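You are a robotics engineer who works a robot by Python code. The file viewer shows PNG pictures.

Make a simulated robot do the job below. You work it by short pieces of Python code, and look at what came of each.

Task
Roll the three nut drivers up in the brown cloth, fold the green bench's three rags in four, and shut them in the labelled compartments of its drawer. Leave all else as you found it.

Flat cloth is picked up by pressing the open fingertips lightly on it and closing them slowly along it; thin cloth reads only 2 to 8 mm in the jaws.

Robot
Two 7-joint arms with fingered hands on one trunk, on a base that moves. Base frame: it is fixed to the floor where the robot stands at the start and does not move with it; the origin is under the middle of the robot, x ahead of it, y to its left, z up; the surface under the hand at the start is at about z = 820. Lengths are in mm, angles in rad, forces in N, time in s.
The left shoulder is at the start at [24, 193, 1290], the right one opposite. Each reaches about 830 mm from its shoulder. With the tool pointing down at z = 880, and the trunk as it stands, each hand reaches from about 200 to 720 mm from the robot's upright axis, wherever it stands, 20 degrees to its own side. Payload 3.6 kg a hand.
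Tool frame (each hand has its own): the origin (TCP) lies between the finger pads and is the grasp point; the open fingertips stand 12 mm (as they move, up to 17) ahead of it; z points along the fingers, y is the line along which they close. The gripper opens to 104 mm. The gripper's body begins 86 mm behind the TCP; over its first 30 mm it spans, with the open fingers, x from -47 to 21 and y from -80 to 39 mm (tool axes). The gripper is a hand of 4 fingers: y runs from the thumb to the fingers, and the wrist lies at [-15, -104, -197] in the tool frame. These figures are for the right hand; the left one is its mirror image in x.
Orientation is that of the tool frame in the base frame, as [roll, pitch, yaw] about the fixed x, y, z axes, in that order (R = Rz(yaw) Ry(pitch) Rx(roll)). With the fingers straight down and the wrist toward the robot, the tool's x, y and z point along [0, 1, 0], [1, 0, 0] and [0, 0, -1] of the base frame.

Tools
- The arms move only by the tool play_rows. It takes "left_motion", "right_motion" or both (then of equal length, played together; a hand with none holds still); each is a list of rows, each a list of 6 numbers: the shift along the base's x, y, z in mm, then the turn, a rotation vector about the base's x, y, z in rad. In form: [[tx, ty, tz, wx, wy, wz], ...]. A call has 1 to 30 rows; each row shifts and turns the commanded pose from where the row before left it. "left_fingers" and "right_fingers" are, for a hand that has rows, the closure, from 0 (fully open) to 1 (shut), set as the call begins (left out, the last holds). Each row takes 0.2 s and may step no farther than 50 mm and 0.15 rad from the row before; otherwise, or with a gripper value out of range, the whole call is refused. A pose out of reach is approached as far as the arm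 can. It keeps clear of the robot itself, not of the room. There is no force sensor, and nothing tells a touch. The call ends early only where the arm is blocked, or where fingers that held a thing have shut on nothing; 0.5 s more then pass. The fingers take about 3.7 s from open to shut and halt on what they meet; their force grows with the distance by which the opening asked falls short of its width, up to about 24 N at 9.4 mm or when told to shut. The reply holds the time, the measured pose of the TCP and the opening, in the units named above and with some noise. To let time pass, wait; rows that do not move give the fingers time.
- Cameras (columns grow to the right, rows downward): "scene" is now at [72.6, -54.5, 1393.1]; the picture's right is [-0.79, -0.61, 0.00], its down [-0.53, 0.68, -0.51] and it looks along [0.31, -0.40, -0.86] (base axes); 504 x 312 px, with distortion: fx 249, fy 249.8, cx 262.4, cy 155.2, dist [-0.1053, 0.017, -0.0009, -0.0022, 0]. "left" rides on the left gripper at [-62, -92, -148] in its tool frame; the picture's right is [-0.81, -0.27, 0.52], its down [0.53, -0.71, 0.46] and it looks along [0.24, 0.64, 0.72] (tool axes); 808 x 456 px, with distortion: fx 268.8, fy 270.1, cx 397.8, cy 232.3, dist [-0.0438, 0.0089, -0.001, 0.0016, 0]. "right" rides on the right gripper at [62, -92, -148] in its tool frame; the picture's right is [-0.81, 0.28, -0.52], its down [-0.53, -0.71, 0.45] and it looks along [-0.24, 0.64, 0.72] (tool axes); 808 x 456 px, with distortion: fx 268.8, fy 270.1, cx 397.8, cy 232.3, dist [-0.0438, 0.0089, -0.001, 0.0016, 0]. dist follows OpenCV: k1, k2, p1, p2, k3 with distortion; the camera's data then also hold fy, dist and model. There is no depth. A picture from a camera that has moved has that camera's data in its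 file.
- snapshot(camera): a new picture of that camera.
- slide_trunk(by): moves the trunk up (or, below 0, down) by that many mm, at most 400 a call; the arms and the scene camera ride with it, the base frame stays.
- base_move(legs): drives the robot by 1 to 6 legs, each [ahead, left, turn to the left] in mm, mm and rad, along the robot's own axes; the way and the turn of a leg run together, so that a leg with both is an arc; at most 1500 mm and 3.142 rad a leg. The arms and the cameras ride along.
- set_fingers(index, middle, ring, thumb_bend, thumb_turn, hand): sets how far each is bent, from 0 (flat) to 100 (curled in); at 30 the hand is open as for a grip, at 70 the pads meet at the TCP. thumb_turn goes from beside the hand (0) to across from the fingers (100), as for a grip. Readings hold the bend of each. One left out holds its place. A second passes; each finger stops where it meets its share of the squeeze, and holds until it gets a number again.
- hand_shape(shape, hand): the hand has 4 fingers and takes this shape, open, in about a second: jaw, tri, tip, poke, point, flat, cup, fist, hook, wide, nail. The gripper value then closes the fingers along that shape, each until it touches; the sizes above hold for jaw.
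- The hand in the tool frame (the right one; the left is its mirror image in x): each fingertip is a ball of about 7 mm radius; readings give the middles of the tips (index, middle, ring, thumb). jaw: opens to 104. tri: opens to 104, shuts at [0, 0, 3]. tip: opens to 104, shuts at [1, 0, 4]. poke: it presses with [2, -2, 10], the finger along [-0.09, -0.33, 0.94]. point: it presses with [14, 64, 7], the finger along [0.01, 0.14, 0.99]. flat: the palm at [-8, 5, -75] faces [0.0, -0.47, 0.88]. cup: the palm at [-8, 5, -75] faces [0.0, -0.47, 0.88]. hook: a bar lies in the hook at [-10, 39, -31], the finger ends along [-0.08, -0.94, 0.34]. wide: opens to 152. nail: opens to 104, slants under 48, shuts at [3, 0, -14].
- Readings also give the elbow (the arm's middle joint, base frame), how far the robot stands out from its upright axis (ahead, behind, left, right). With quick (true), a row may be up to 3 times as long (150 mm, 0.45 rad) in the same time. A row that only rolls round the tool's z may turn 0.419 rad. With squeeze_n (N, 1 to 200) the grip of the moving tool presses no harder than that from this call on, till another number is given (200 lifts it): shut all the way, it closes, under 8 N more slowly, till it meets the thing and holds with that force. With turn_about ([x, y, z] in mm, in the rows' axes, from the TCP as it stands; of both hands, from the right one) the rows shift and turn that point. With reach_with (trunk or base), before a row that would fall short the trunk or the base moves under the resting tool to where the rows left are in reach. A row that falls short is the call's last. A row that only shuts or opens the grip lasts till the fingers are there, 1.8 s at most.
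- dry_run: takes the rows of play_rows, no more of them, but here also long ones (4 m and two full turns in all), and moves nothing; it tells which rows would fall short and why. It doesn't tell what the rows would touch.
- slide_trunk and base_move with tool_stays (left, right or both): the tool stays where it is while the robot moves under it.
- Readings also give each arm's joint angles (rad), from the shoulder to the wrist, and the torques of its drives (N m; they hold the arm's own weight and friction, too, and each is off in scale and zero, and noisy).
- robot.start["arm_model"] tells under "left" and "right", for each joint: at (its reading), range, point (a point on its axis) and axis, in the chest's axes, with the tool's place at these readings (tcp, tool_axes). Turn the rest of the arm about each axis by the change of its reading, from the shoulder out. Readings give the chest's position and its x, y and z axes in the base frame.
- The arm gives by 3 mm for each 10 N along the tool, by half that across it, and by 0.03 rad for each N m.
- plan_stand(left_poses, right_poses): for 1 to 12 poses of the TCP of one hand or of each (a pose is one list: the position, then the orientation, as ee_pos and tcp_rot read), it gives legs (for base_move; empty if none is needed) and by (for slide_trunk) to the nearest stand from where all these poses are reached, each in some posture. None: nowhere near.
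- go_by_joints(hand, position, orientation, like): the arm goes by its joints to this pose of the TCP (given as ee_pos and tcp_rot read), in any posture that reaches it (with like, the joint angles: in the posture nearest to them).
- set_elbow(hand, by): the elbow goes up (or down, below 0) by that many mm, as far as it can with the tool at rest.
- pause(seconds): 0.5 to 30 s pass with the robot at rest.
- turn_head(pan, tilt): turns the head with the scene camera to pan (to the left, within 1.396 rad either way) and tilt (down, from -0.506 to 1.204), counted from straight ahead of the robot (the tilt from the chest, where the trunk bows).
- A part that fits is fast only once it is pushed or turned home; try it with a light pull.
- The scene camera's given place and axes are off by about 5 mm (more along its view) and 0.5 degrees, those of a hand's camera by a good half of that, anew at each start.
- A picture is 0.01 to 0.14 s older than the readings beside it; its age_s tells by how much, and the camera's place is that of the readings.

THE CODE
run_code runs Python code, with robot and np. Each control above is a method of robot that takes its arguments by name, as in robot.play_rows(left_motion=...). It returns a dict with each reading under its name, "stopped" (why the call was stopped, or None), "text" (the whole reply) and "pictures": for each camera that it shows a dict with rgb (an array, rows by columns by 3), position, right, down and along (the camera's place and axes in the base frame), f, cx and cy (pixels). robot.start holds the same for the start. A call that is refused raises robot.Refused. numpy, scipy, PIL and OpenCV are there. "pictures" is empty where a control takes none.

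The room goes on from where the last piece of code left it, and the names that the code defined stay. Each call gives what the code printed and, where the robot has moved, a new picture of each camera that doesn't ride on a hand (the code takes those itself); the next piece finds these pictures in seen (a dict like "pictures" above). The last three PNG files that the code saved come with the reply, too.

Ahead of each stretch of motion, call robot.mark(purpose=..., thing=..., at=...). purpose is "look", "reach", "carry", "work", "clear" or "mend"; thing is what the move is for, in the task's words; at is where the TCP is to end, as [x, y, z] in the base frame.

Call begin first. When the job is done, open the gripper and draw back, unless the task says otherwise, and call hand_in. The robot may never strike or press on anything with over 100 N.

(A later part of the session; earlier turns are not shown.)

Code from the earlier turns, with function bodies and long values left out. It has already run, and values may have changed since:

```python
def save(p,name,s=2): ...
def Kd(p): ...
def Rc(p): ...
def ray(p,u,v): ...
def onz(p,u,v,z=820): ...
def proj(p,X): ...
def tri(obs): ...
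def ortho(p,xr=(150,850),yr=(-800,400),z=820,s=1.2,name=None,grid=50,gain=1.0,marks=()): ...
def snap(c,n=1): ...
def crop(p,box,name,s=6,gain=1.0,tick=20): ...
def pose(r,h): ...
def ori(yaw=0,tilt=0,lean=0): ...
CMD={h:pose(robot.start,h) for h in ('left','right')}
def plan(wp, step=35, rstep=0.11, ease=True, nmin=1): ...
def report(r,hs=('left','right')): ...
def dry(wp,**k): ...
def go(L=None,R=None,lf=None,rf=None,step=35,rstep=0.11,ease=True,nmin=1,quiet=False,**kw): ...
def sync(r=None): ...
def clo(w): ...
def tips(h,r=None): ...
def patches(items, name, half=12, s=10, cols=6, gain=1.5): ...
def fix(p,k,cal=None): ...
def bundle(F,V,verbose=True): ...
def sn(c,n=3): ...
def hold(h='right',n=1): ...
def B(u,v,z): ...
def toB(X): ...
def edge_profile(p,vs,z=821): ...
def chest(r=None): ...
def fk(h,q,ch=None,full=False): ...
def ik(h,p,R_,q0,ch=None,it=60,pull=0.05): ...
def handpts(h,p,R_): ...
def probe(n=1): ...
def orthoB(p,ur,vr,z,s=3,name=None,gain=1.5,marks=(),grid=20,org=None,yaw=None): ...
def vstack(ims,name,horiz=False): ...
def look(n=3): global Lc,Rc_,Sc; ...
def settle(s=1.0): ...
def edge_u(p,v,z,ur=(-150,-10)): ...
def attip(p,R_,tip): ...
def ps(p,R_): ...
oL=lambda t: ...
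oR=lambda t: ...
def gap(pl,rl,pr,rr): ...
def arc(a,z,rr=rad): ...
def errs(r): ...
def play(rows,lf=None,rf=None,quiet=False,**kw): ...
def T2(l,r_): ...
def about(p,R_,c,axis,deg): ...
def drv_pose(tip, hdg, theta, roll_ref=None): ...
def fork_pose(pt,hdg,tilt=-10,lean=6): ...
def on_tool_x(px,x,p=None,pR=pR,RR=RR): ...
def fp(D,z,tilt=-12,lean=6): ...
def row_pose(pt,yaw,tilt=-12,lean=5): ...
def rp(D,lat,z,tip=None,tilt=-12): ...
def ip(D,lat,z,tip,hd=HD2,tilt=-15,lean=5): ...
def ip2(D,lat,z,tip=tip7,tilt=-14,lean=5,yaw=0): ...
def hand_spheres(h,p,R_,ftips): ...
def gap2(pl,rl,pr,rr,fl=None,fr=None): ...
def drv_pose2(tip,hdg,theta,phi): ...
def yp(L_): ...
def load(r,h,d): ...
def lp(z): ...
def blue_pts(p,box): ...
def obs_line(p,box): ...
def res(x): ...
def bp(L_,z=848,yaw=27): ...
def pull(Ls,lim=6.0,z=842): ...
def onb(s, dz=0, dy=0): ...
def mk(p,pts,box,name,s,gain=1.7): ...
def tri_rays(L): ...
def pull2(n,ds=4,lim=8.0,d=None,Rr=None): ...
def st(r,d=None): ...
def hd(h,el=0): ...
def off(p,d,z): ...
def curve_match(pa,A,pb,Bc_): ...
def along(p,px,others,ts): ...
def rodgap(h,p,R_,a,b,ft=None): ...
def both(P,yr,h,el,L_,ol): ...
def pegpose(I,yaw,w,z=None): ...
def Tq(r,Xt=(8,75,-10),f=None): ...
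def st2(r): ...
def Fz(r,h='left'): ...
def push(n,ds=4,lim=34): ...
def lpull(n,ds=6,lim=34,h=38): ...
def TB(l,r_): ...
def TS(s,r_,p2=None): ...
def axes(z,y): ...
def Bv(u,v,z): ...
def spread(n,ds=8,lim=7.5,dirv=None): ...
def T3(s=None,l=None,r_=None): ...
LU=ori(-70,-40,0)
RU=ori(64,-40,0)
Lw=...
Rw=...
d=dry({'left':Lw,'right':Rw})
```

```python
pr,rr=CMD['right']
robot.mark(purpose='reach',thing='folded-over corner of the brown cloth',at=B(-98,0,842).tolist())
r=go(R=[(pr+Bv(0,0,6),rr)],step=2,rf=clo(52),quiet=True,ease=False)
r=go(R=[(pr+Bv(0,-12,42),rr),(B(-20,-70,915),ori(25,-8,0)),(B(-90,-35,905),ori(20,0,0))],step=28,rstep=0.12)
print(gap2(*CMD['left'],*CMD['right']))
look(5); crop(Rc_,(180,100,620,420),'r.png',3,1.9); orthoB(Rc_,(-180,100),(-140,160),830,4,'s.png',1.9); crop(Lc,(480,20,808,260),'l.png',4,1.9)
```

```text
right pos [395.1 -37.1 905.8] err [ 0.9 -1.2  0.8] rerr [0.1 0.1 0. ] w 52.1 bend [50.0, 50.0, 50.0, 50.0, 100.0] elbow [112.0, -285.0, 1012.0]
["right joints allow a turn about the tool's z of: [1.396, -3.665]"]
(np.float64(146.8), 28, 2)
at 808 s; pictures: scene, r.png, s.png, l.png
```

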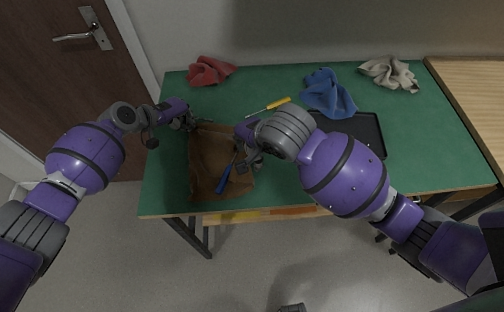

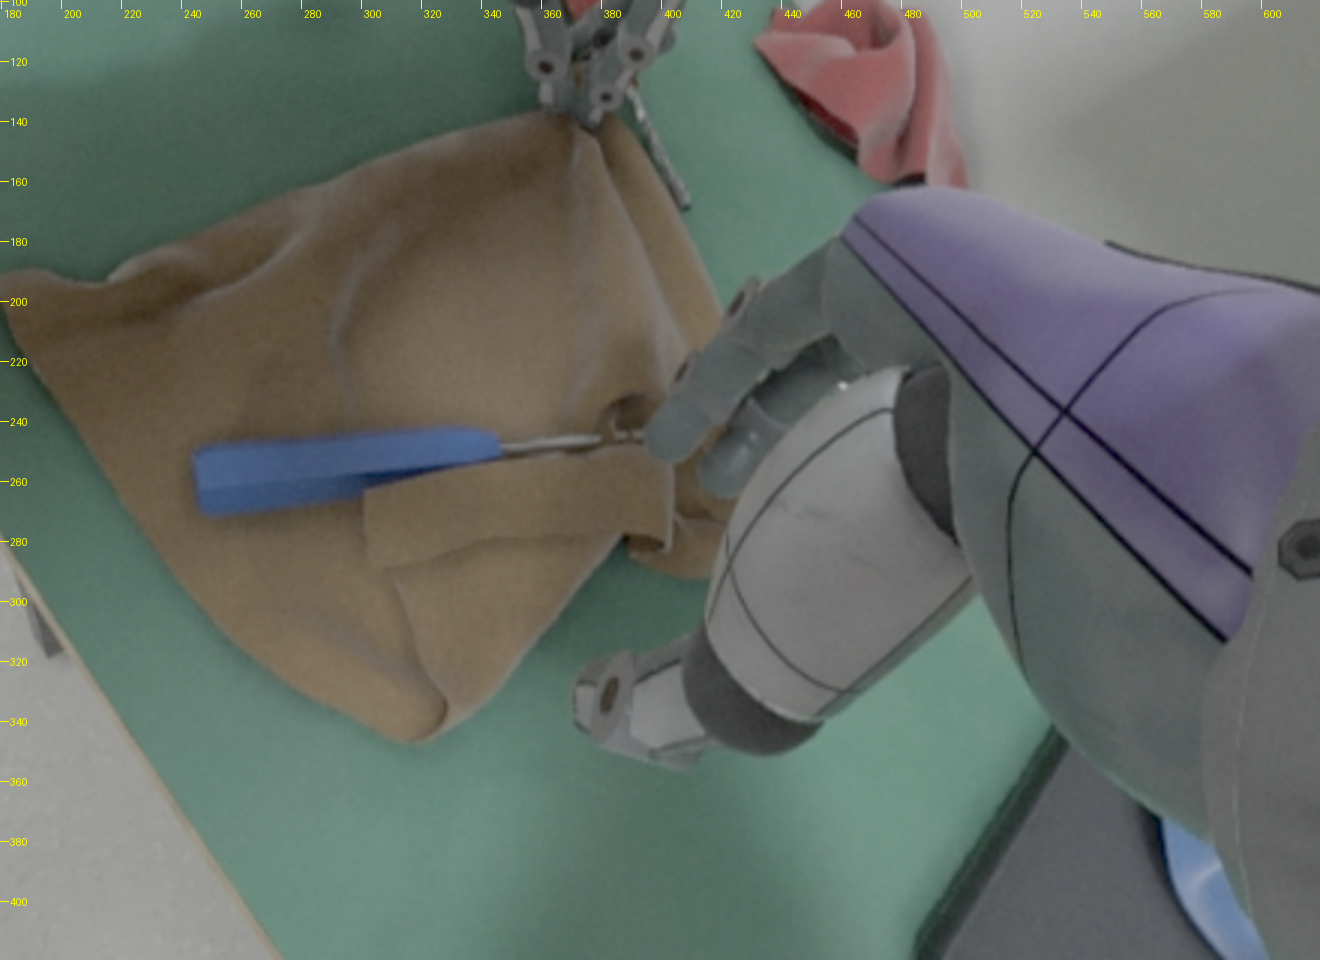

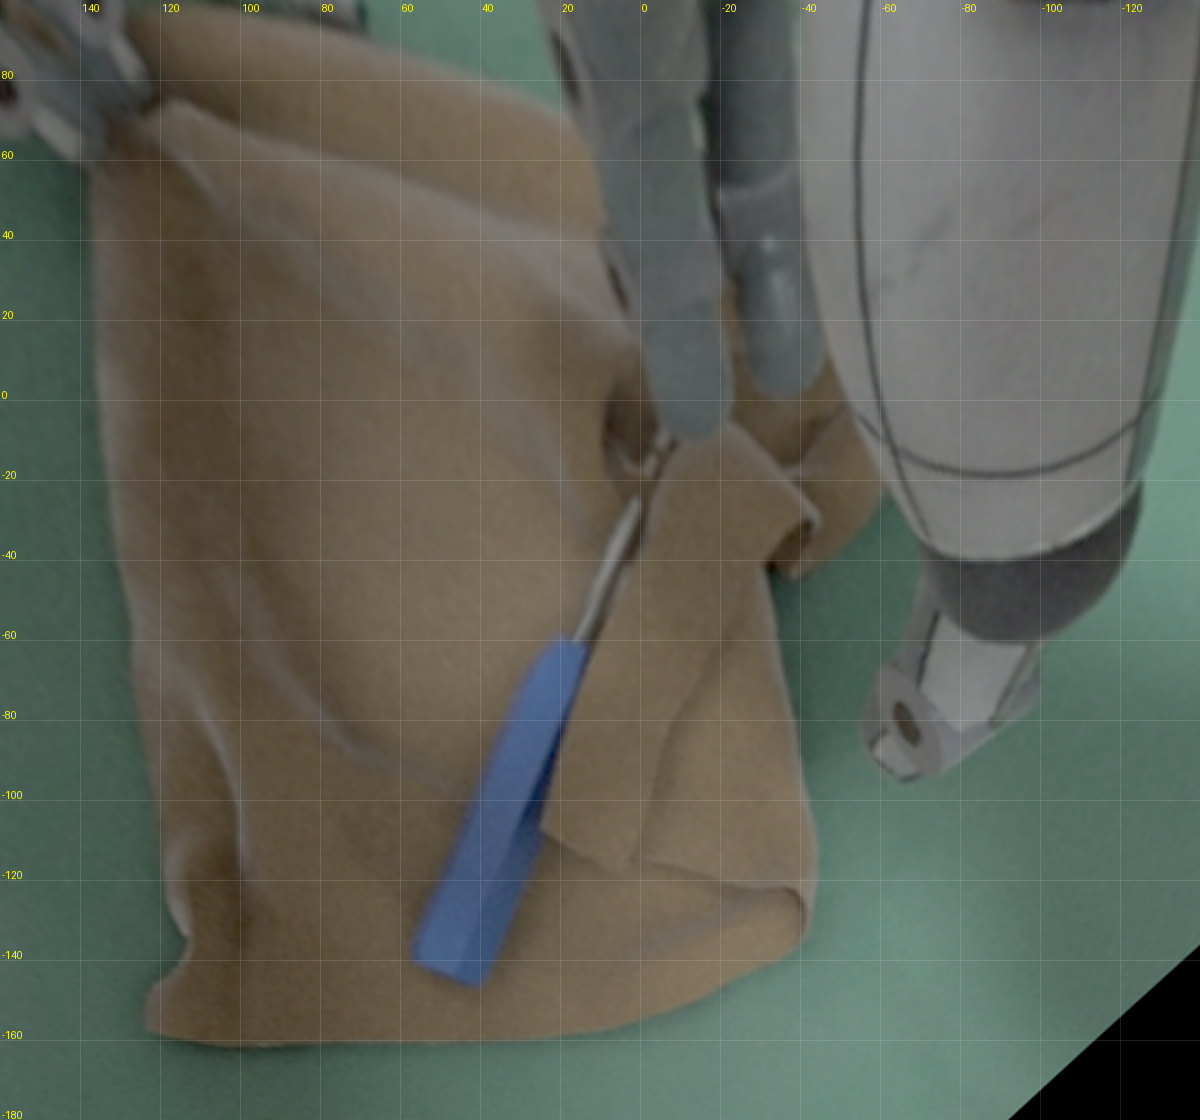

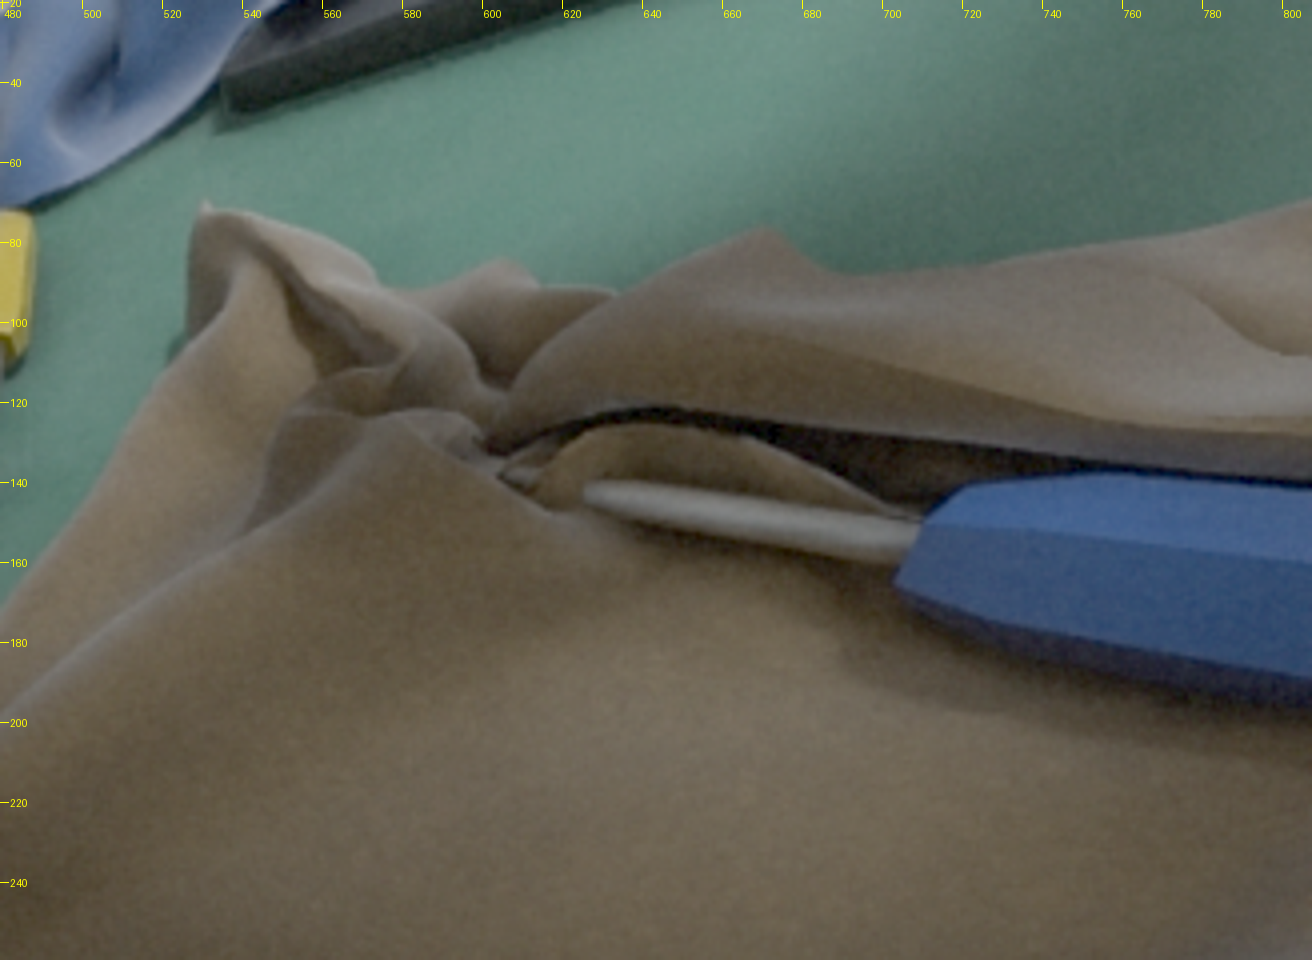

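```python
RK=ori(-18,0,0); K=B(-98,-3,836.5); yv=RK.apply([0,1,0])
r=go(R=[(K+[0,0,22],RK),(K,RK)],step=[25,10],rstep=0.14,rf=clo(48),quiet=True)
r=go(R=[(K-14*yv,RK)],step=2.0,ease=False,rf=1.0,squeeze_n=200,quiet=True)
r=play(hold('right',4),quiet=True); print(r['right_bend'],r['right_gripper_width'])
robot.mark(purpose='work',thing='brown cloth',at=B(-125,-40,880).tolist())
r=go(R=[(B(-115,-10,865),RK),(B(-125,-40,882),ori(-5,0,0))],step=16)
look(3); crop(Rc_,(200,120,560,420),'r.png',3,1.9); crop(Lc,(480,20,808,260),'l.png',3,1.9)
```

```text
[71.0, 71.0, 72.0, 70.0, 100.0] 0.0
right pos [360.1 -37.6 882.5] err [ 1.3 -1.2  0.5] rerr [ 0.1  0.2 -0.1] w 0.0 bend [70.0, 71.0, 71.0, 70.0, 100.0] elbow [78.0, -255.0, 992.0]
["right joints allow a turn about the tool's z of: [0.873, -4.363]"]
at 814 s; pictures: scene, r.png, l.png
```

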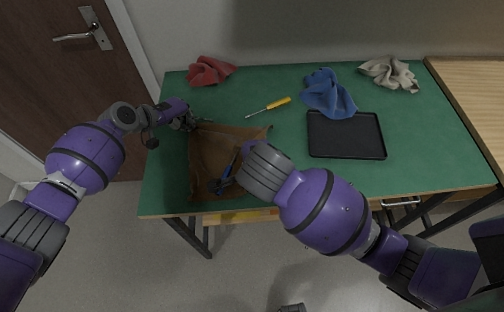

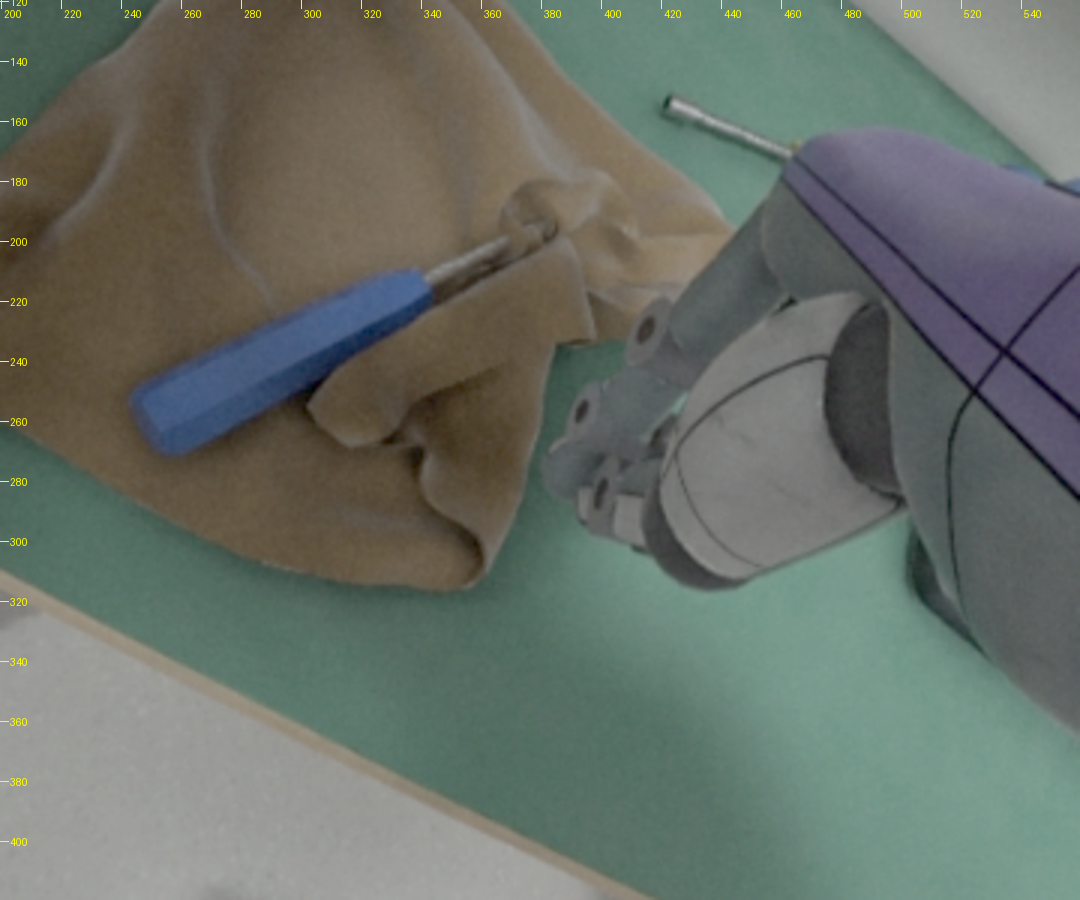

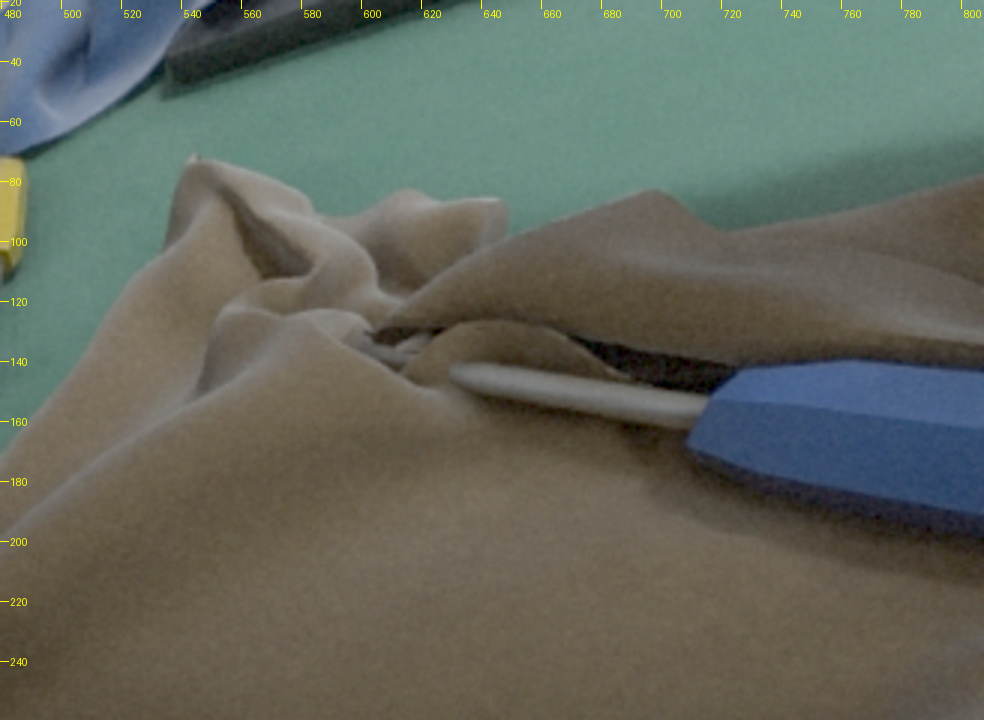

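```python
look(6)
orthoB(Rc_,(-180,40),(-100,100),832,5,'s.png',1.9); crop(Rc_,(270,170,420,330),'r.png',7,2.0); crop(Sc,(190,140,270,210),'l.png',12,1.9)
```

```text
at 814 s; pictures: s.png, r.png, l.png
```

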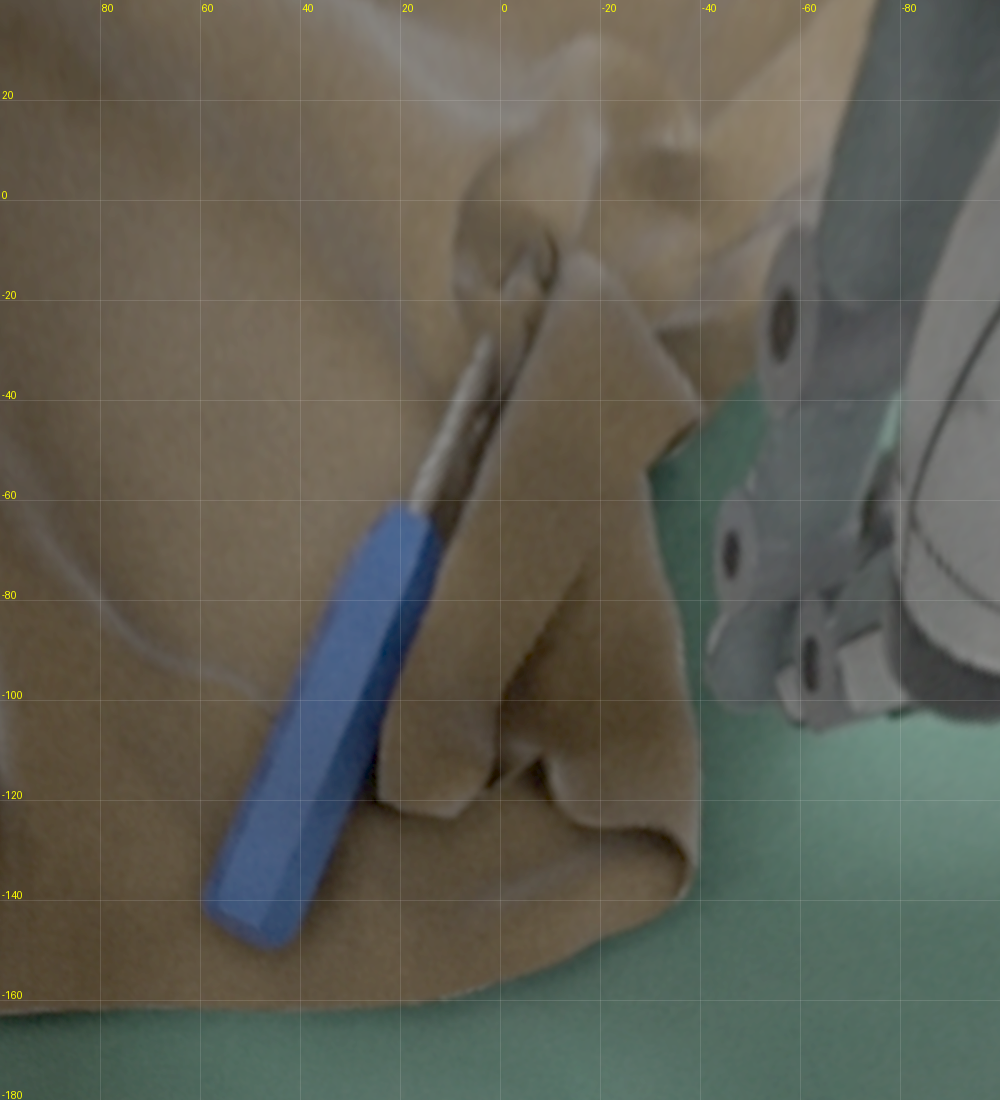

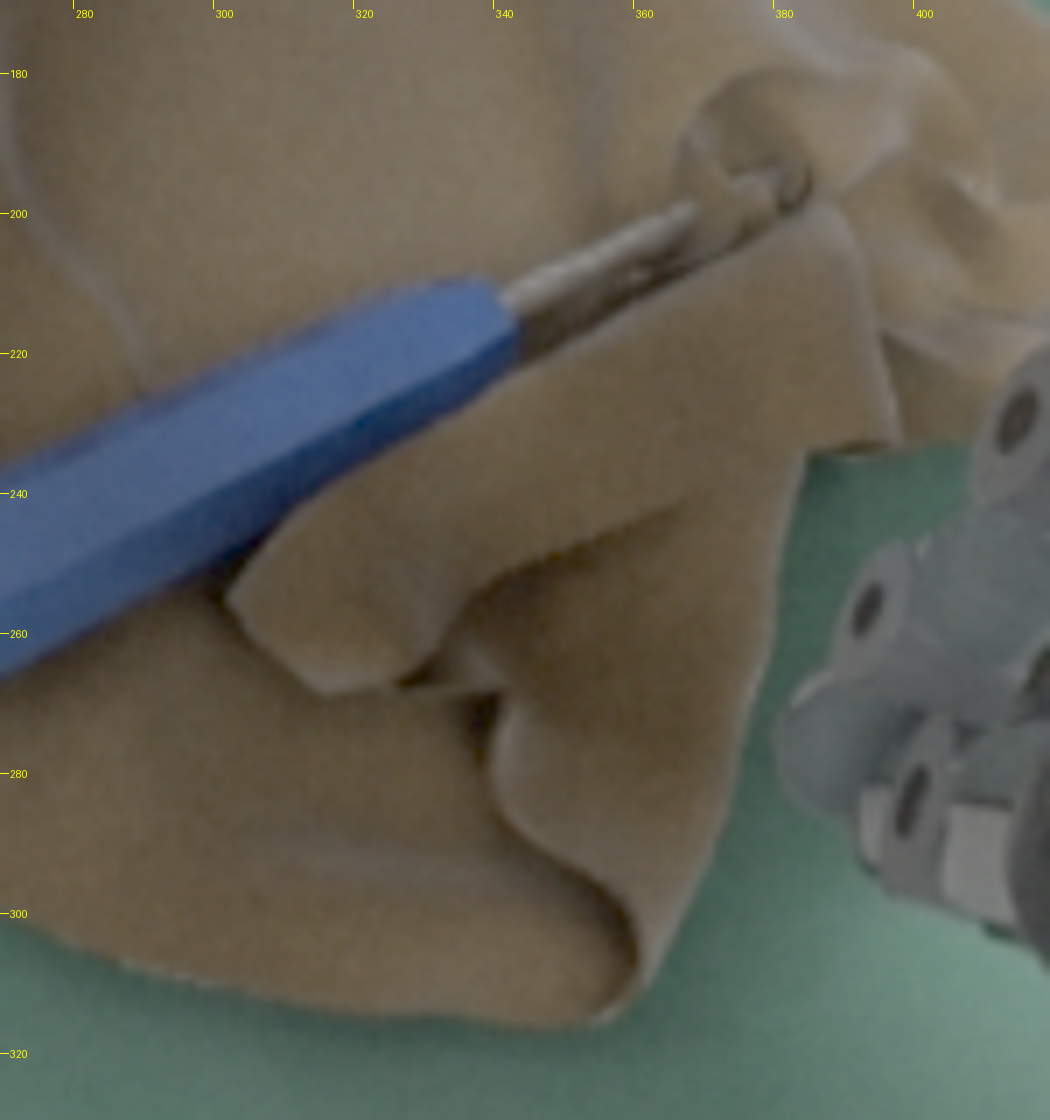

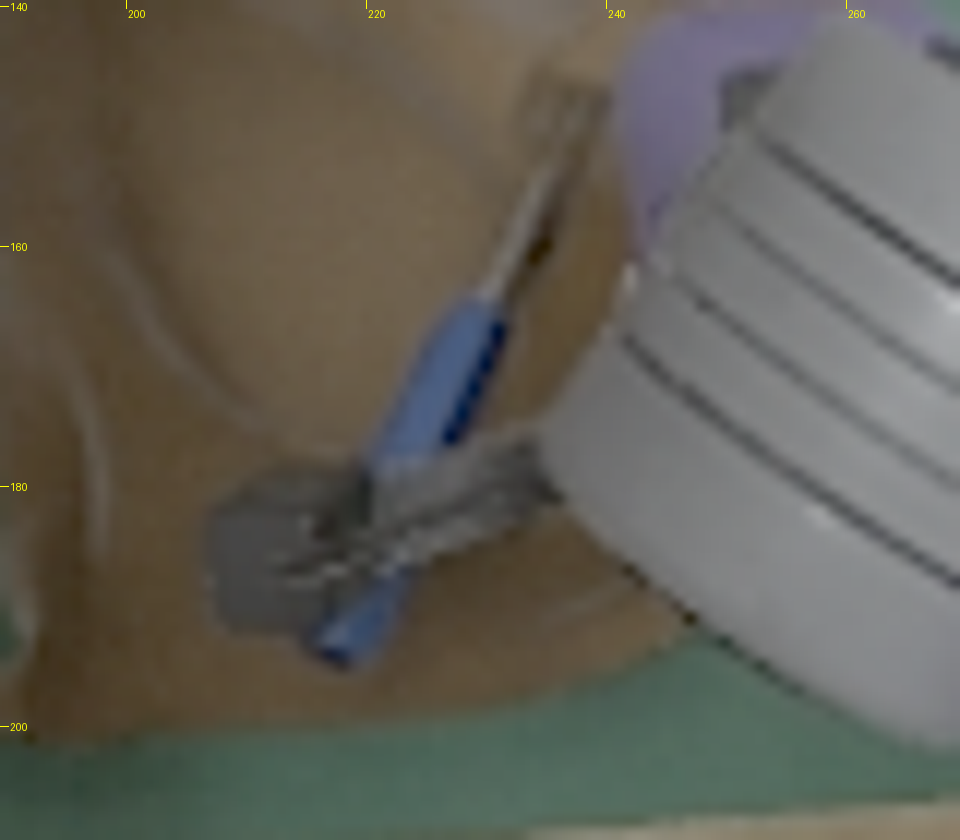

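```python
print(T3(None,(697,83),(397,232)), T3(None,(604,130),(386,199)), T3(None,(647,87),(400,234)))
RK=ori(-5,0,0); K=B(-40,-38,836)
robot.mark(purpose='mend',thing='snagged hem of the brown cloth',at=K.tolist())
r=go(R=[(B(-65,-40,885),RK),(K+[0,0,25],RK),(K,RK)],step=[25,22,10],rf=clo(58),quiet=True)
look(4); crop(Rc_,(290,170,520,390),'r0.png',4,1.9); crop(Lc,(520,0,808,200),'l0.png',4,1.9); print(gap2(*CMD['left'],*CMD['right']))
```

```text
(array([-51., -37., 841.]), array([0.6, 0.6]), 213) (array([-12., -13., 833.]), array([0.8, 0.8]), 174) (array([-32., -47., 832.]), array([7.6, 7.6]), 212)
(np.float64(119.0), 28, 28)
at 816 s; pictures: scene, r0.png, l0.png
```

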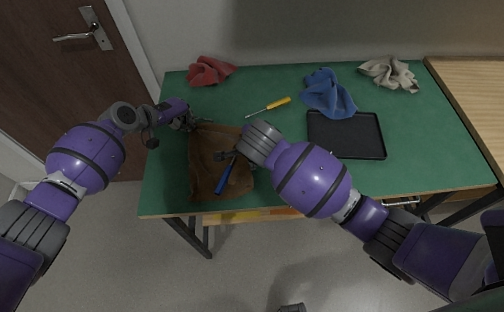

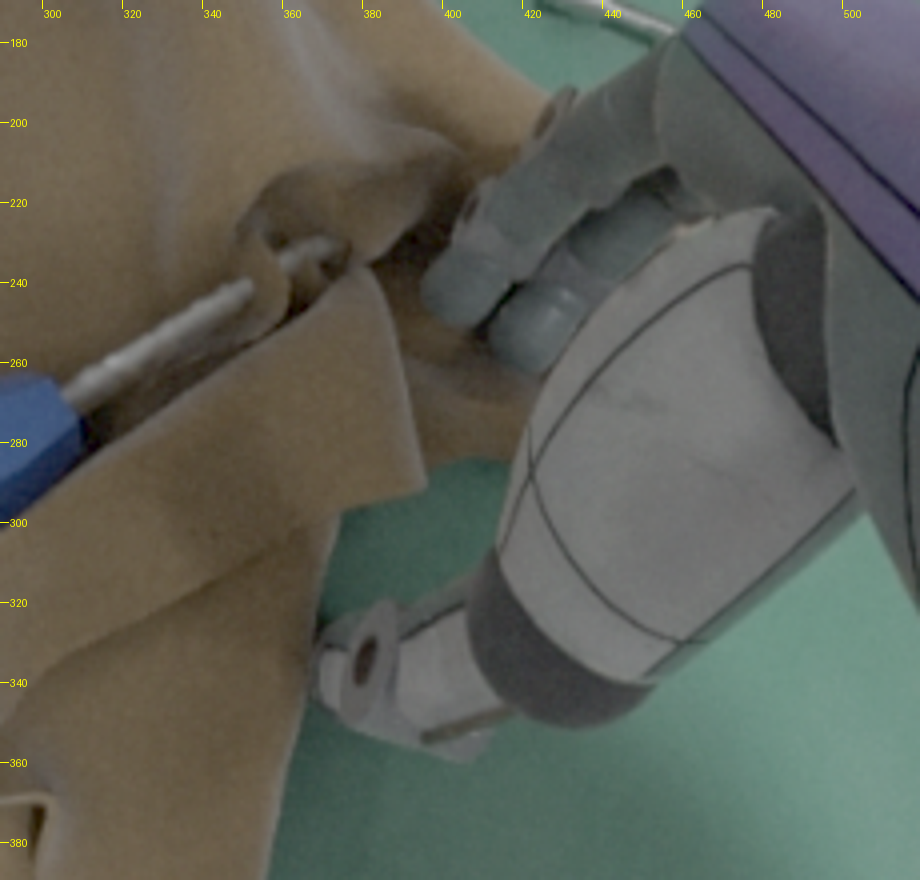

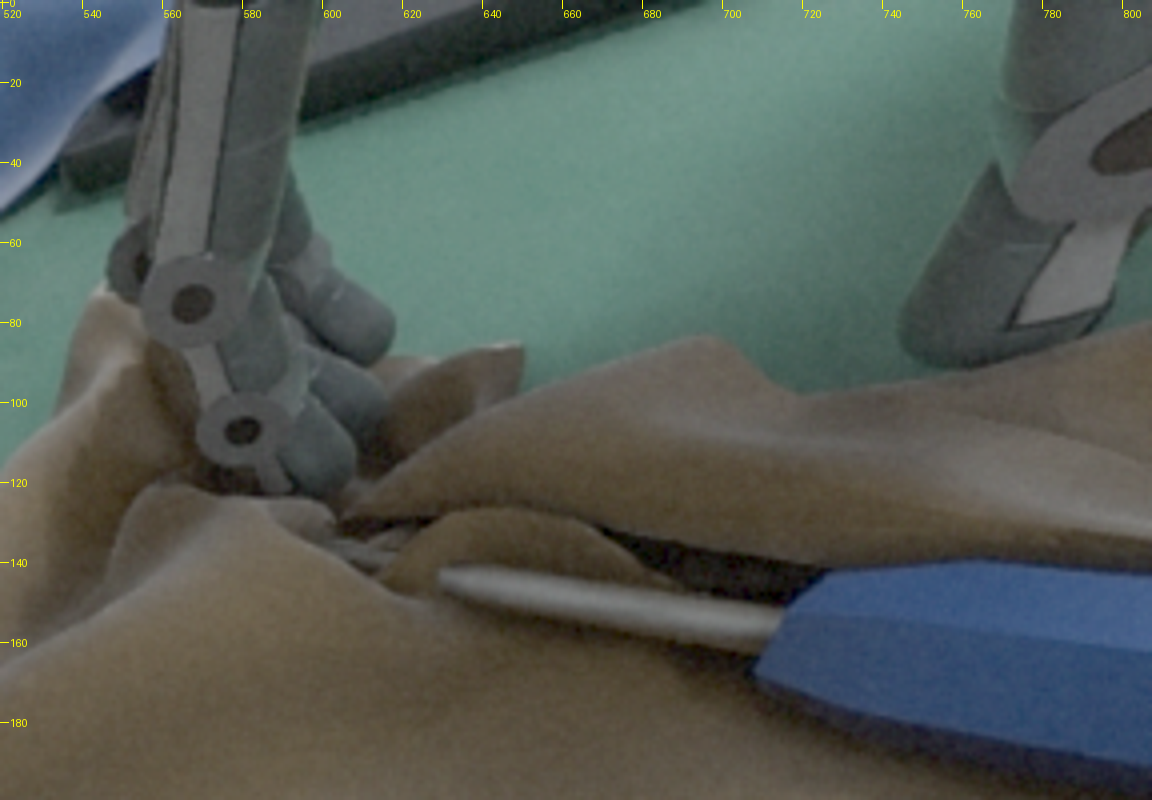

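```python
K2_=K+Bv(2,8,0)
r=go(R=[(K2_,RK)],step=1.2,ease=False,rf=1.0,squeeze_n=200,quiet=True)
r=play(hold('right',6),quiet=True); print(r['right_bend'],r['right_gripper_width'])
def rpull(n,d,ds=10,lim=6):
    for i in range(n):
        r=go(R=[(CMD['right'][0]+d*ds,CMD['right'][1])],step=10,quiet=True)
        D=np.linalg.norm(pose(r,'left')[0]-pose(r,'right')[0]); Dc=np.linalg.norm(CMD['left'][0]-CMD['right'][0])
        print(toB(CMD['right'][0]).round(),'D',round(D,1),'err',round(Dc-D,1),r['left_bend'][:4],r['right_bend'][:4],r['stopped'])
        if r['stopped'] or Dc-D>lim: break
    return r
r=go(R=[(K2_+Bv(-4,-14,14),ori(8,-3,0))],step=10,quiet=True)
dd=Bv(-0.45,-0.89,0.0)
r=rpull(4,dd,12,5)
look(4); crop(Rc_,(200,100,520,390),'r.png',4,1.9); crop(Lc,(440,0,808,260),'l.png',3,1.9)
```

```text
[70.0, 71.0, 72.0, 70.0, 100.0] 0.0
[-47. -55. 850.] D 227.2 err -0.6 [66.0, 71.0, 71.0, 70.0] [70.0, 71.0, 72.0, 71.0] None
[-53. -65. 850.] D 239.3 err -0.7 [66.0, 71.0, 71.0, 70.0] [70.0, 71.0, 72.0, 71.0] None
[-58. -76. 850.] D 250.9 err -0.4 [66.0, 71.0, 71.0, 70.0] [70.0, 71.0, 72.0, 71.0] None
[-64. -87. 850.] D 261.0 err 1.4 [66.0, 71.0, 71.0, 70.0] [70.0, 71.0, 72.0, 71.0] None
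at 824 s; pictures: scene, r.png, l.png
```

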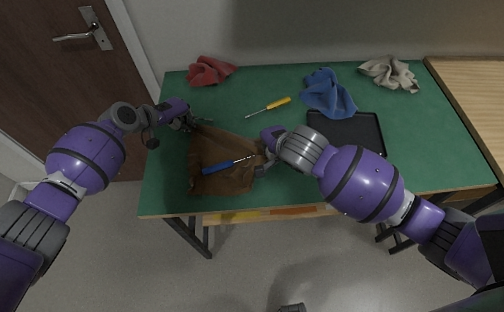

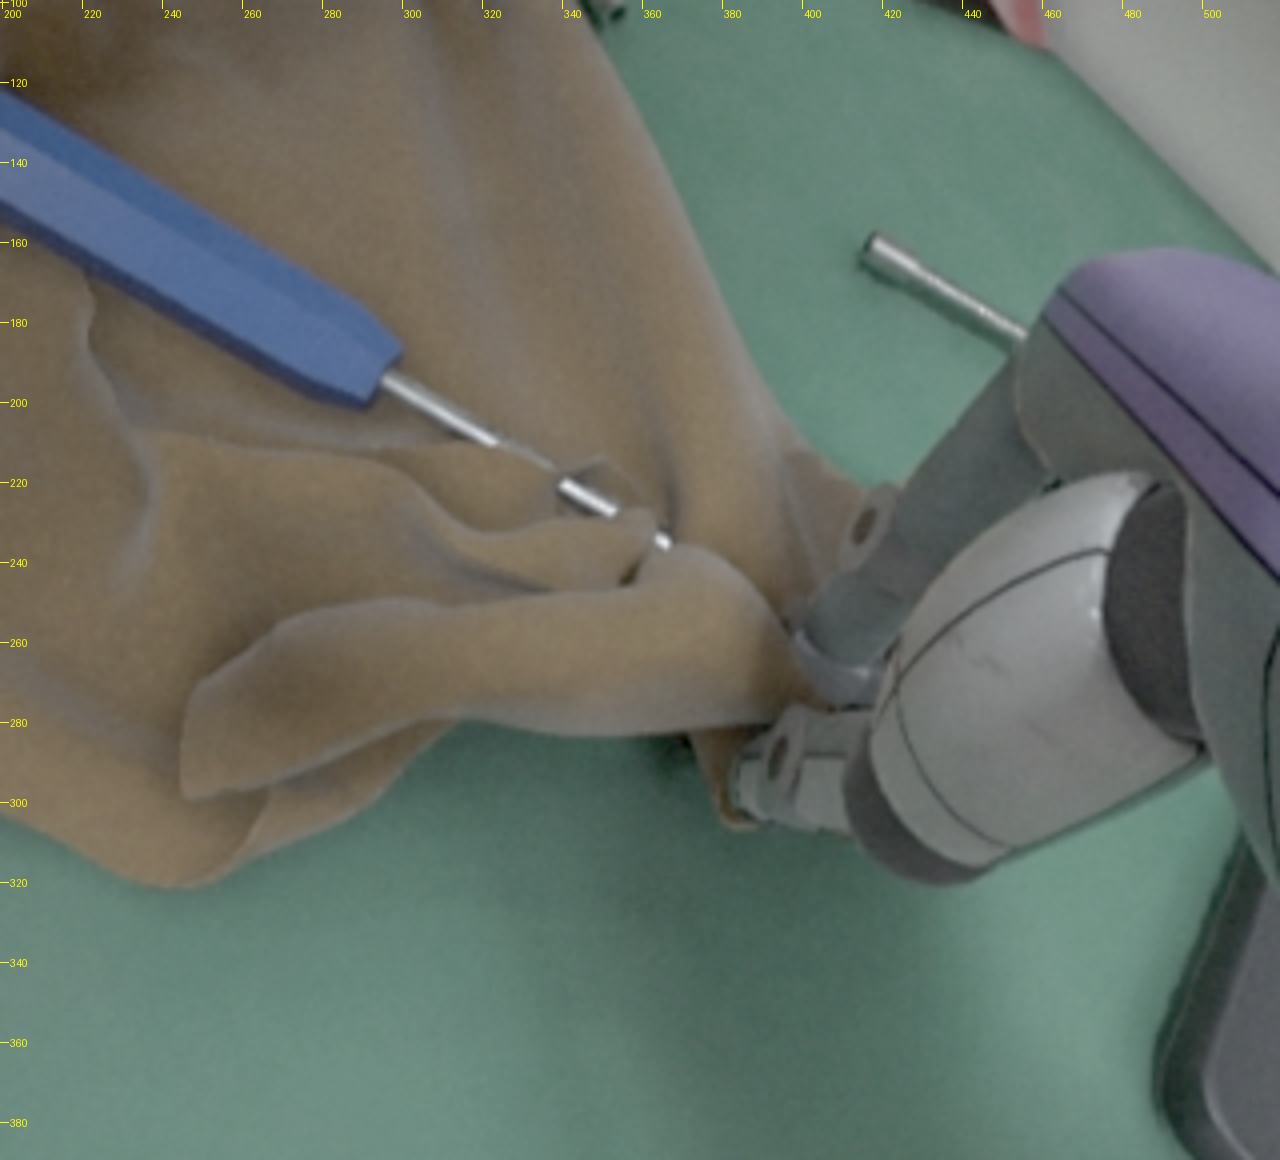

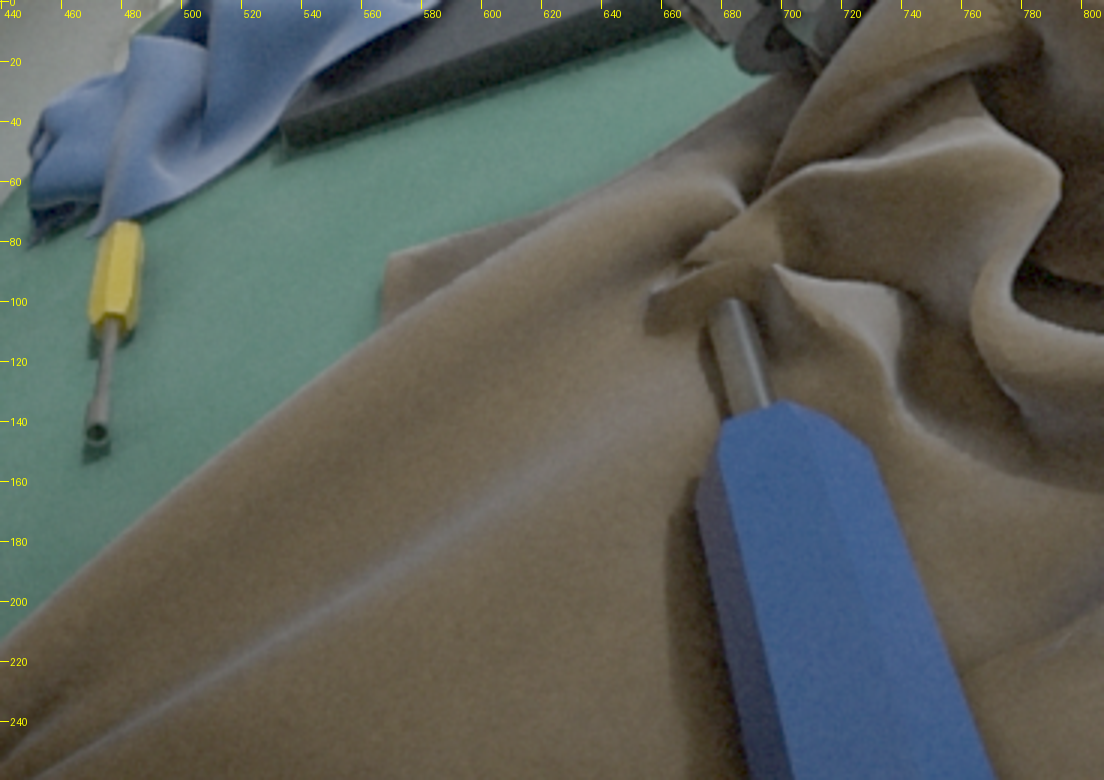

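```python
dd=Bv(-0.35,-0.94,0.0)
r=rpull(6,dd,9,12)
look(4); crop(Rc_,(200,100,520,390),'r.png',4,1.9); crop(Lc,(440,0,808,260),'l.png',3,1.9)
```

```text
[-67. -95. 850.] D 267.9 err 3.4 [66.0, 71.0, 71.0, 70.0] [70.0, 71.0, 72.0, 71.0] None
[ -70. -104.  850.] D 274.2 err 6.0 [66.0, 71.0, 71.0, 71.0] [70.0, 71.0, 72.0, 71.0] None
[ -73. -112.  850.] D 280.6 err 8.4 [66.0, 71.0, 71.0, 71.0] [69.0, 71.0, 72.0, 72.0] None
[ -76. -121.  850.] D 287.2 err 10.8 [65.0, 73.0, 71.0, 71.0] [66.0, 71.0, 72.0, 72.0] None
[ -79. -129.  850.] D 293.9 err 13.0 [65.0, 74.0, 71.0, 71.0] [63.0, 70.0, 72.0, 73.0] None
at 829 s; pictures: scene, r.png, l.png
```

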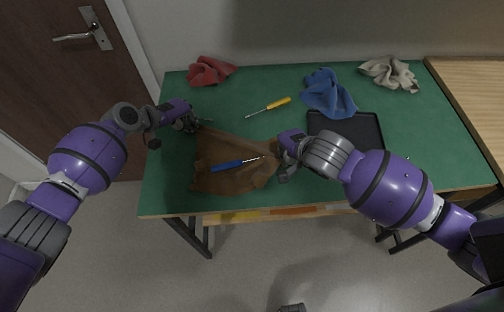

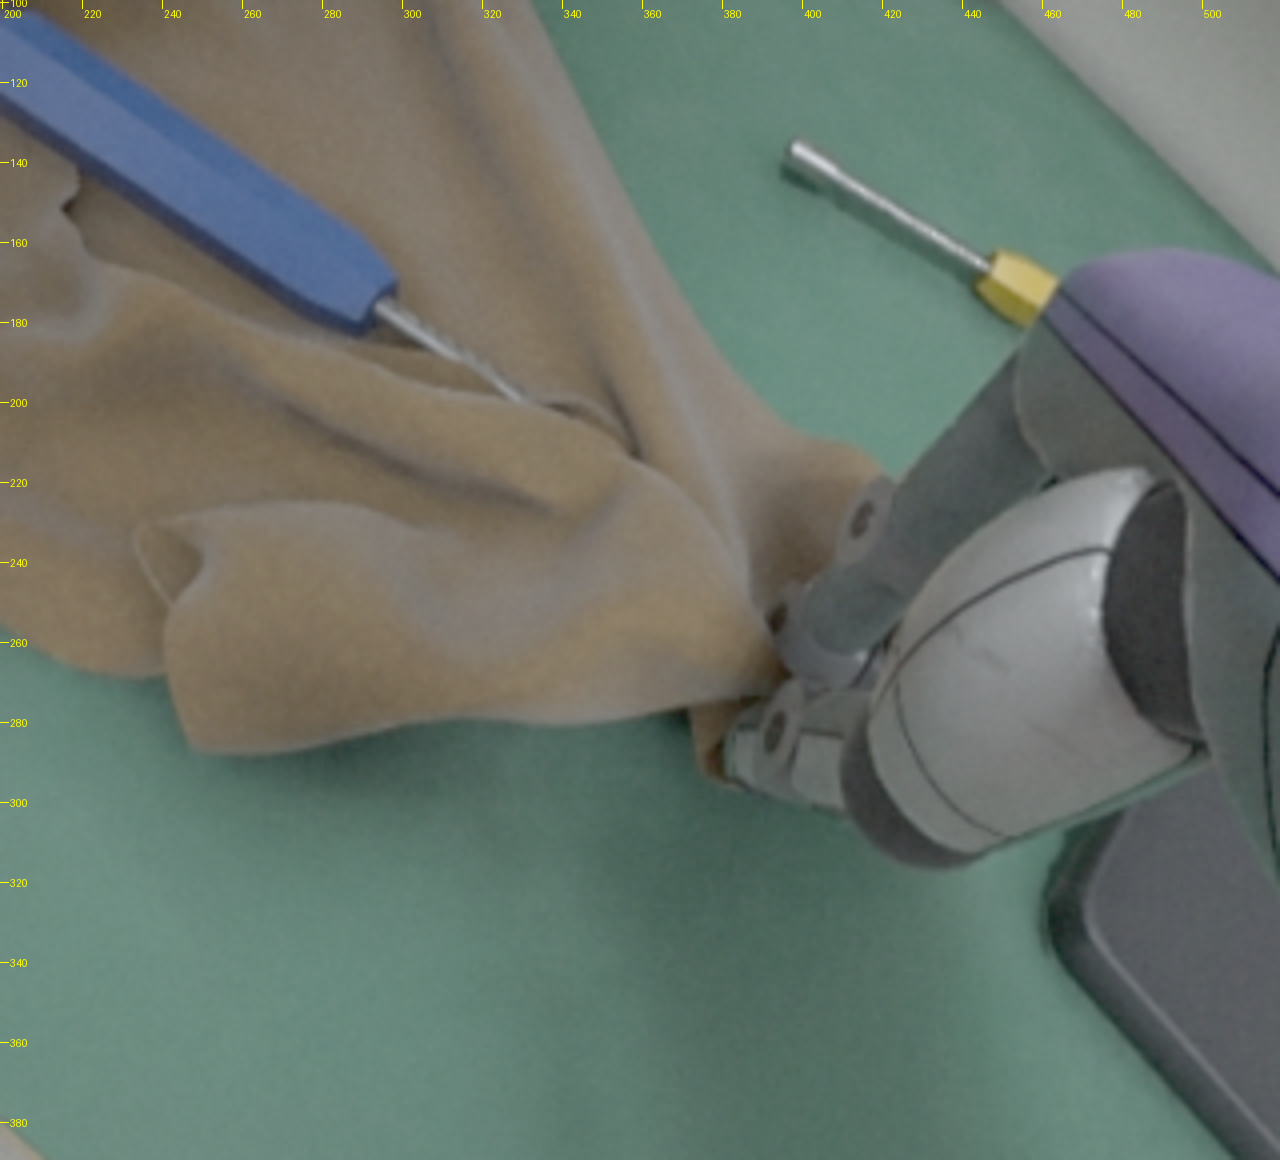

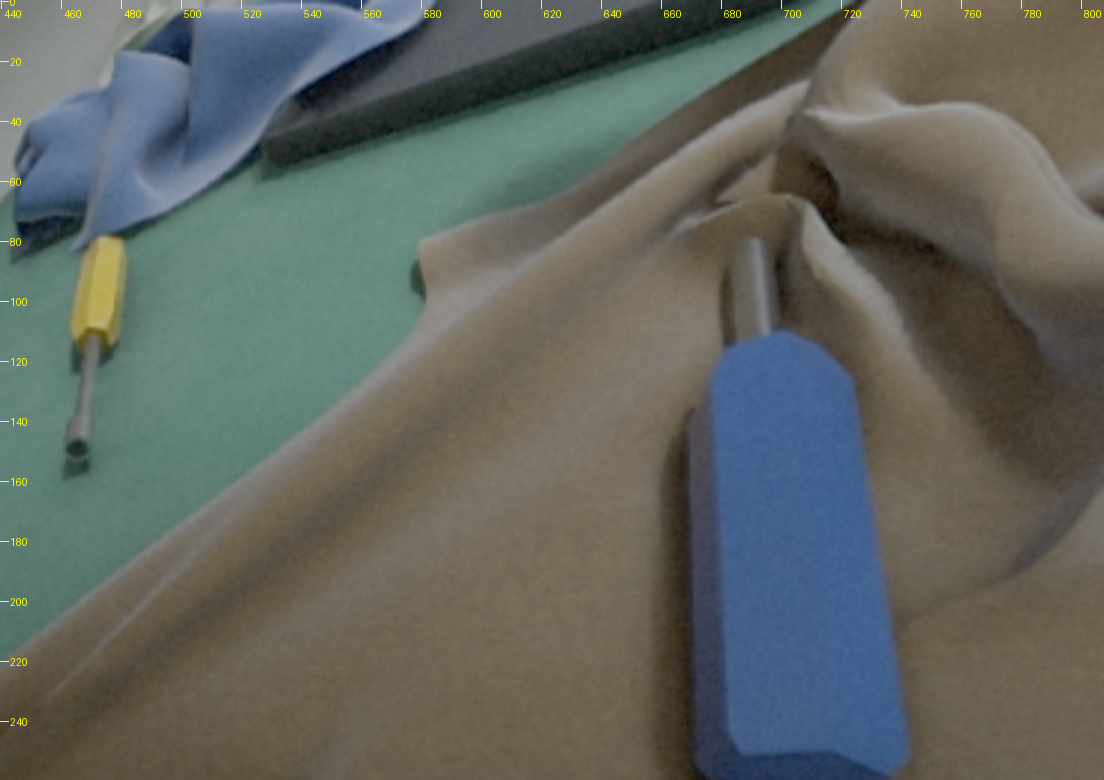

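```python
pl,rl=CMD['left']; pr,rr=CMD['right']
r=go(R=[(B(-45,-112,848),rr)],step=14,quiet=True)
robot.mark(purpose='reach',thing='left hem of the brown cloth',at=B(-20,125,834).tolist())
r=go(L=[(pl+Bv(0,0,8),rl)],step=2,lf=clo(76),quiet=True,ease=False)
r=go(L=[(pl+Bv(-4,6,45),rl),(B(-10,160,905),ori(-25,-5,0))],step=28,rstep=0.12)
look(5); crop(Lc,(330,60,808,456),'l.png',3,1.9); orthoB(Lc,(-200,120),(-160,200),826,3,'s.png',1.9); orthoB(Sc,(-200,120),(-160,200),826,3,'r.png',1.7)
```

```text
left pos [497.9 149.1 904. ] err [-0.4  1.7 -1. ] rerr [ 0.3 -0.   0.3] w 76.7 bend [41.0, 41.0, 41.0, 40.0, 99.0] elbow [158.0, 380.0, 1092.0]
["left joints allow a turn about the tool's z of: [2.094, -3.142]"]
at 835 s; pictures: scene, l.png, s.png, r.png
```

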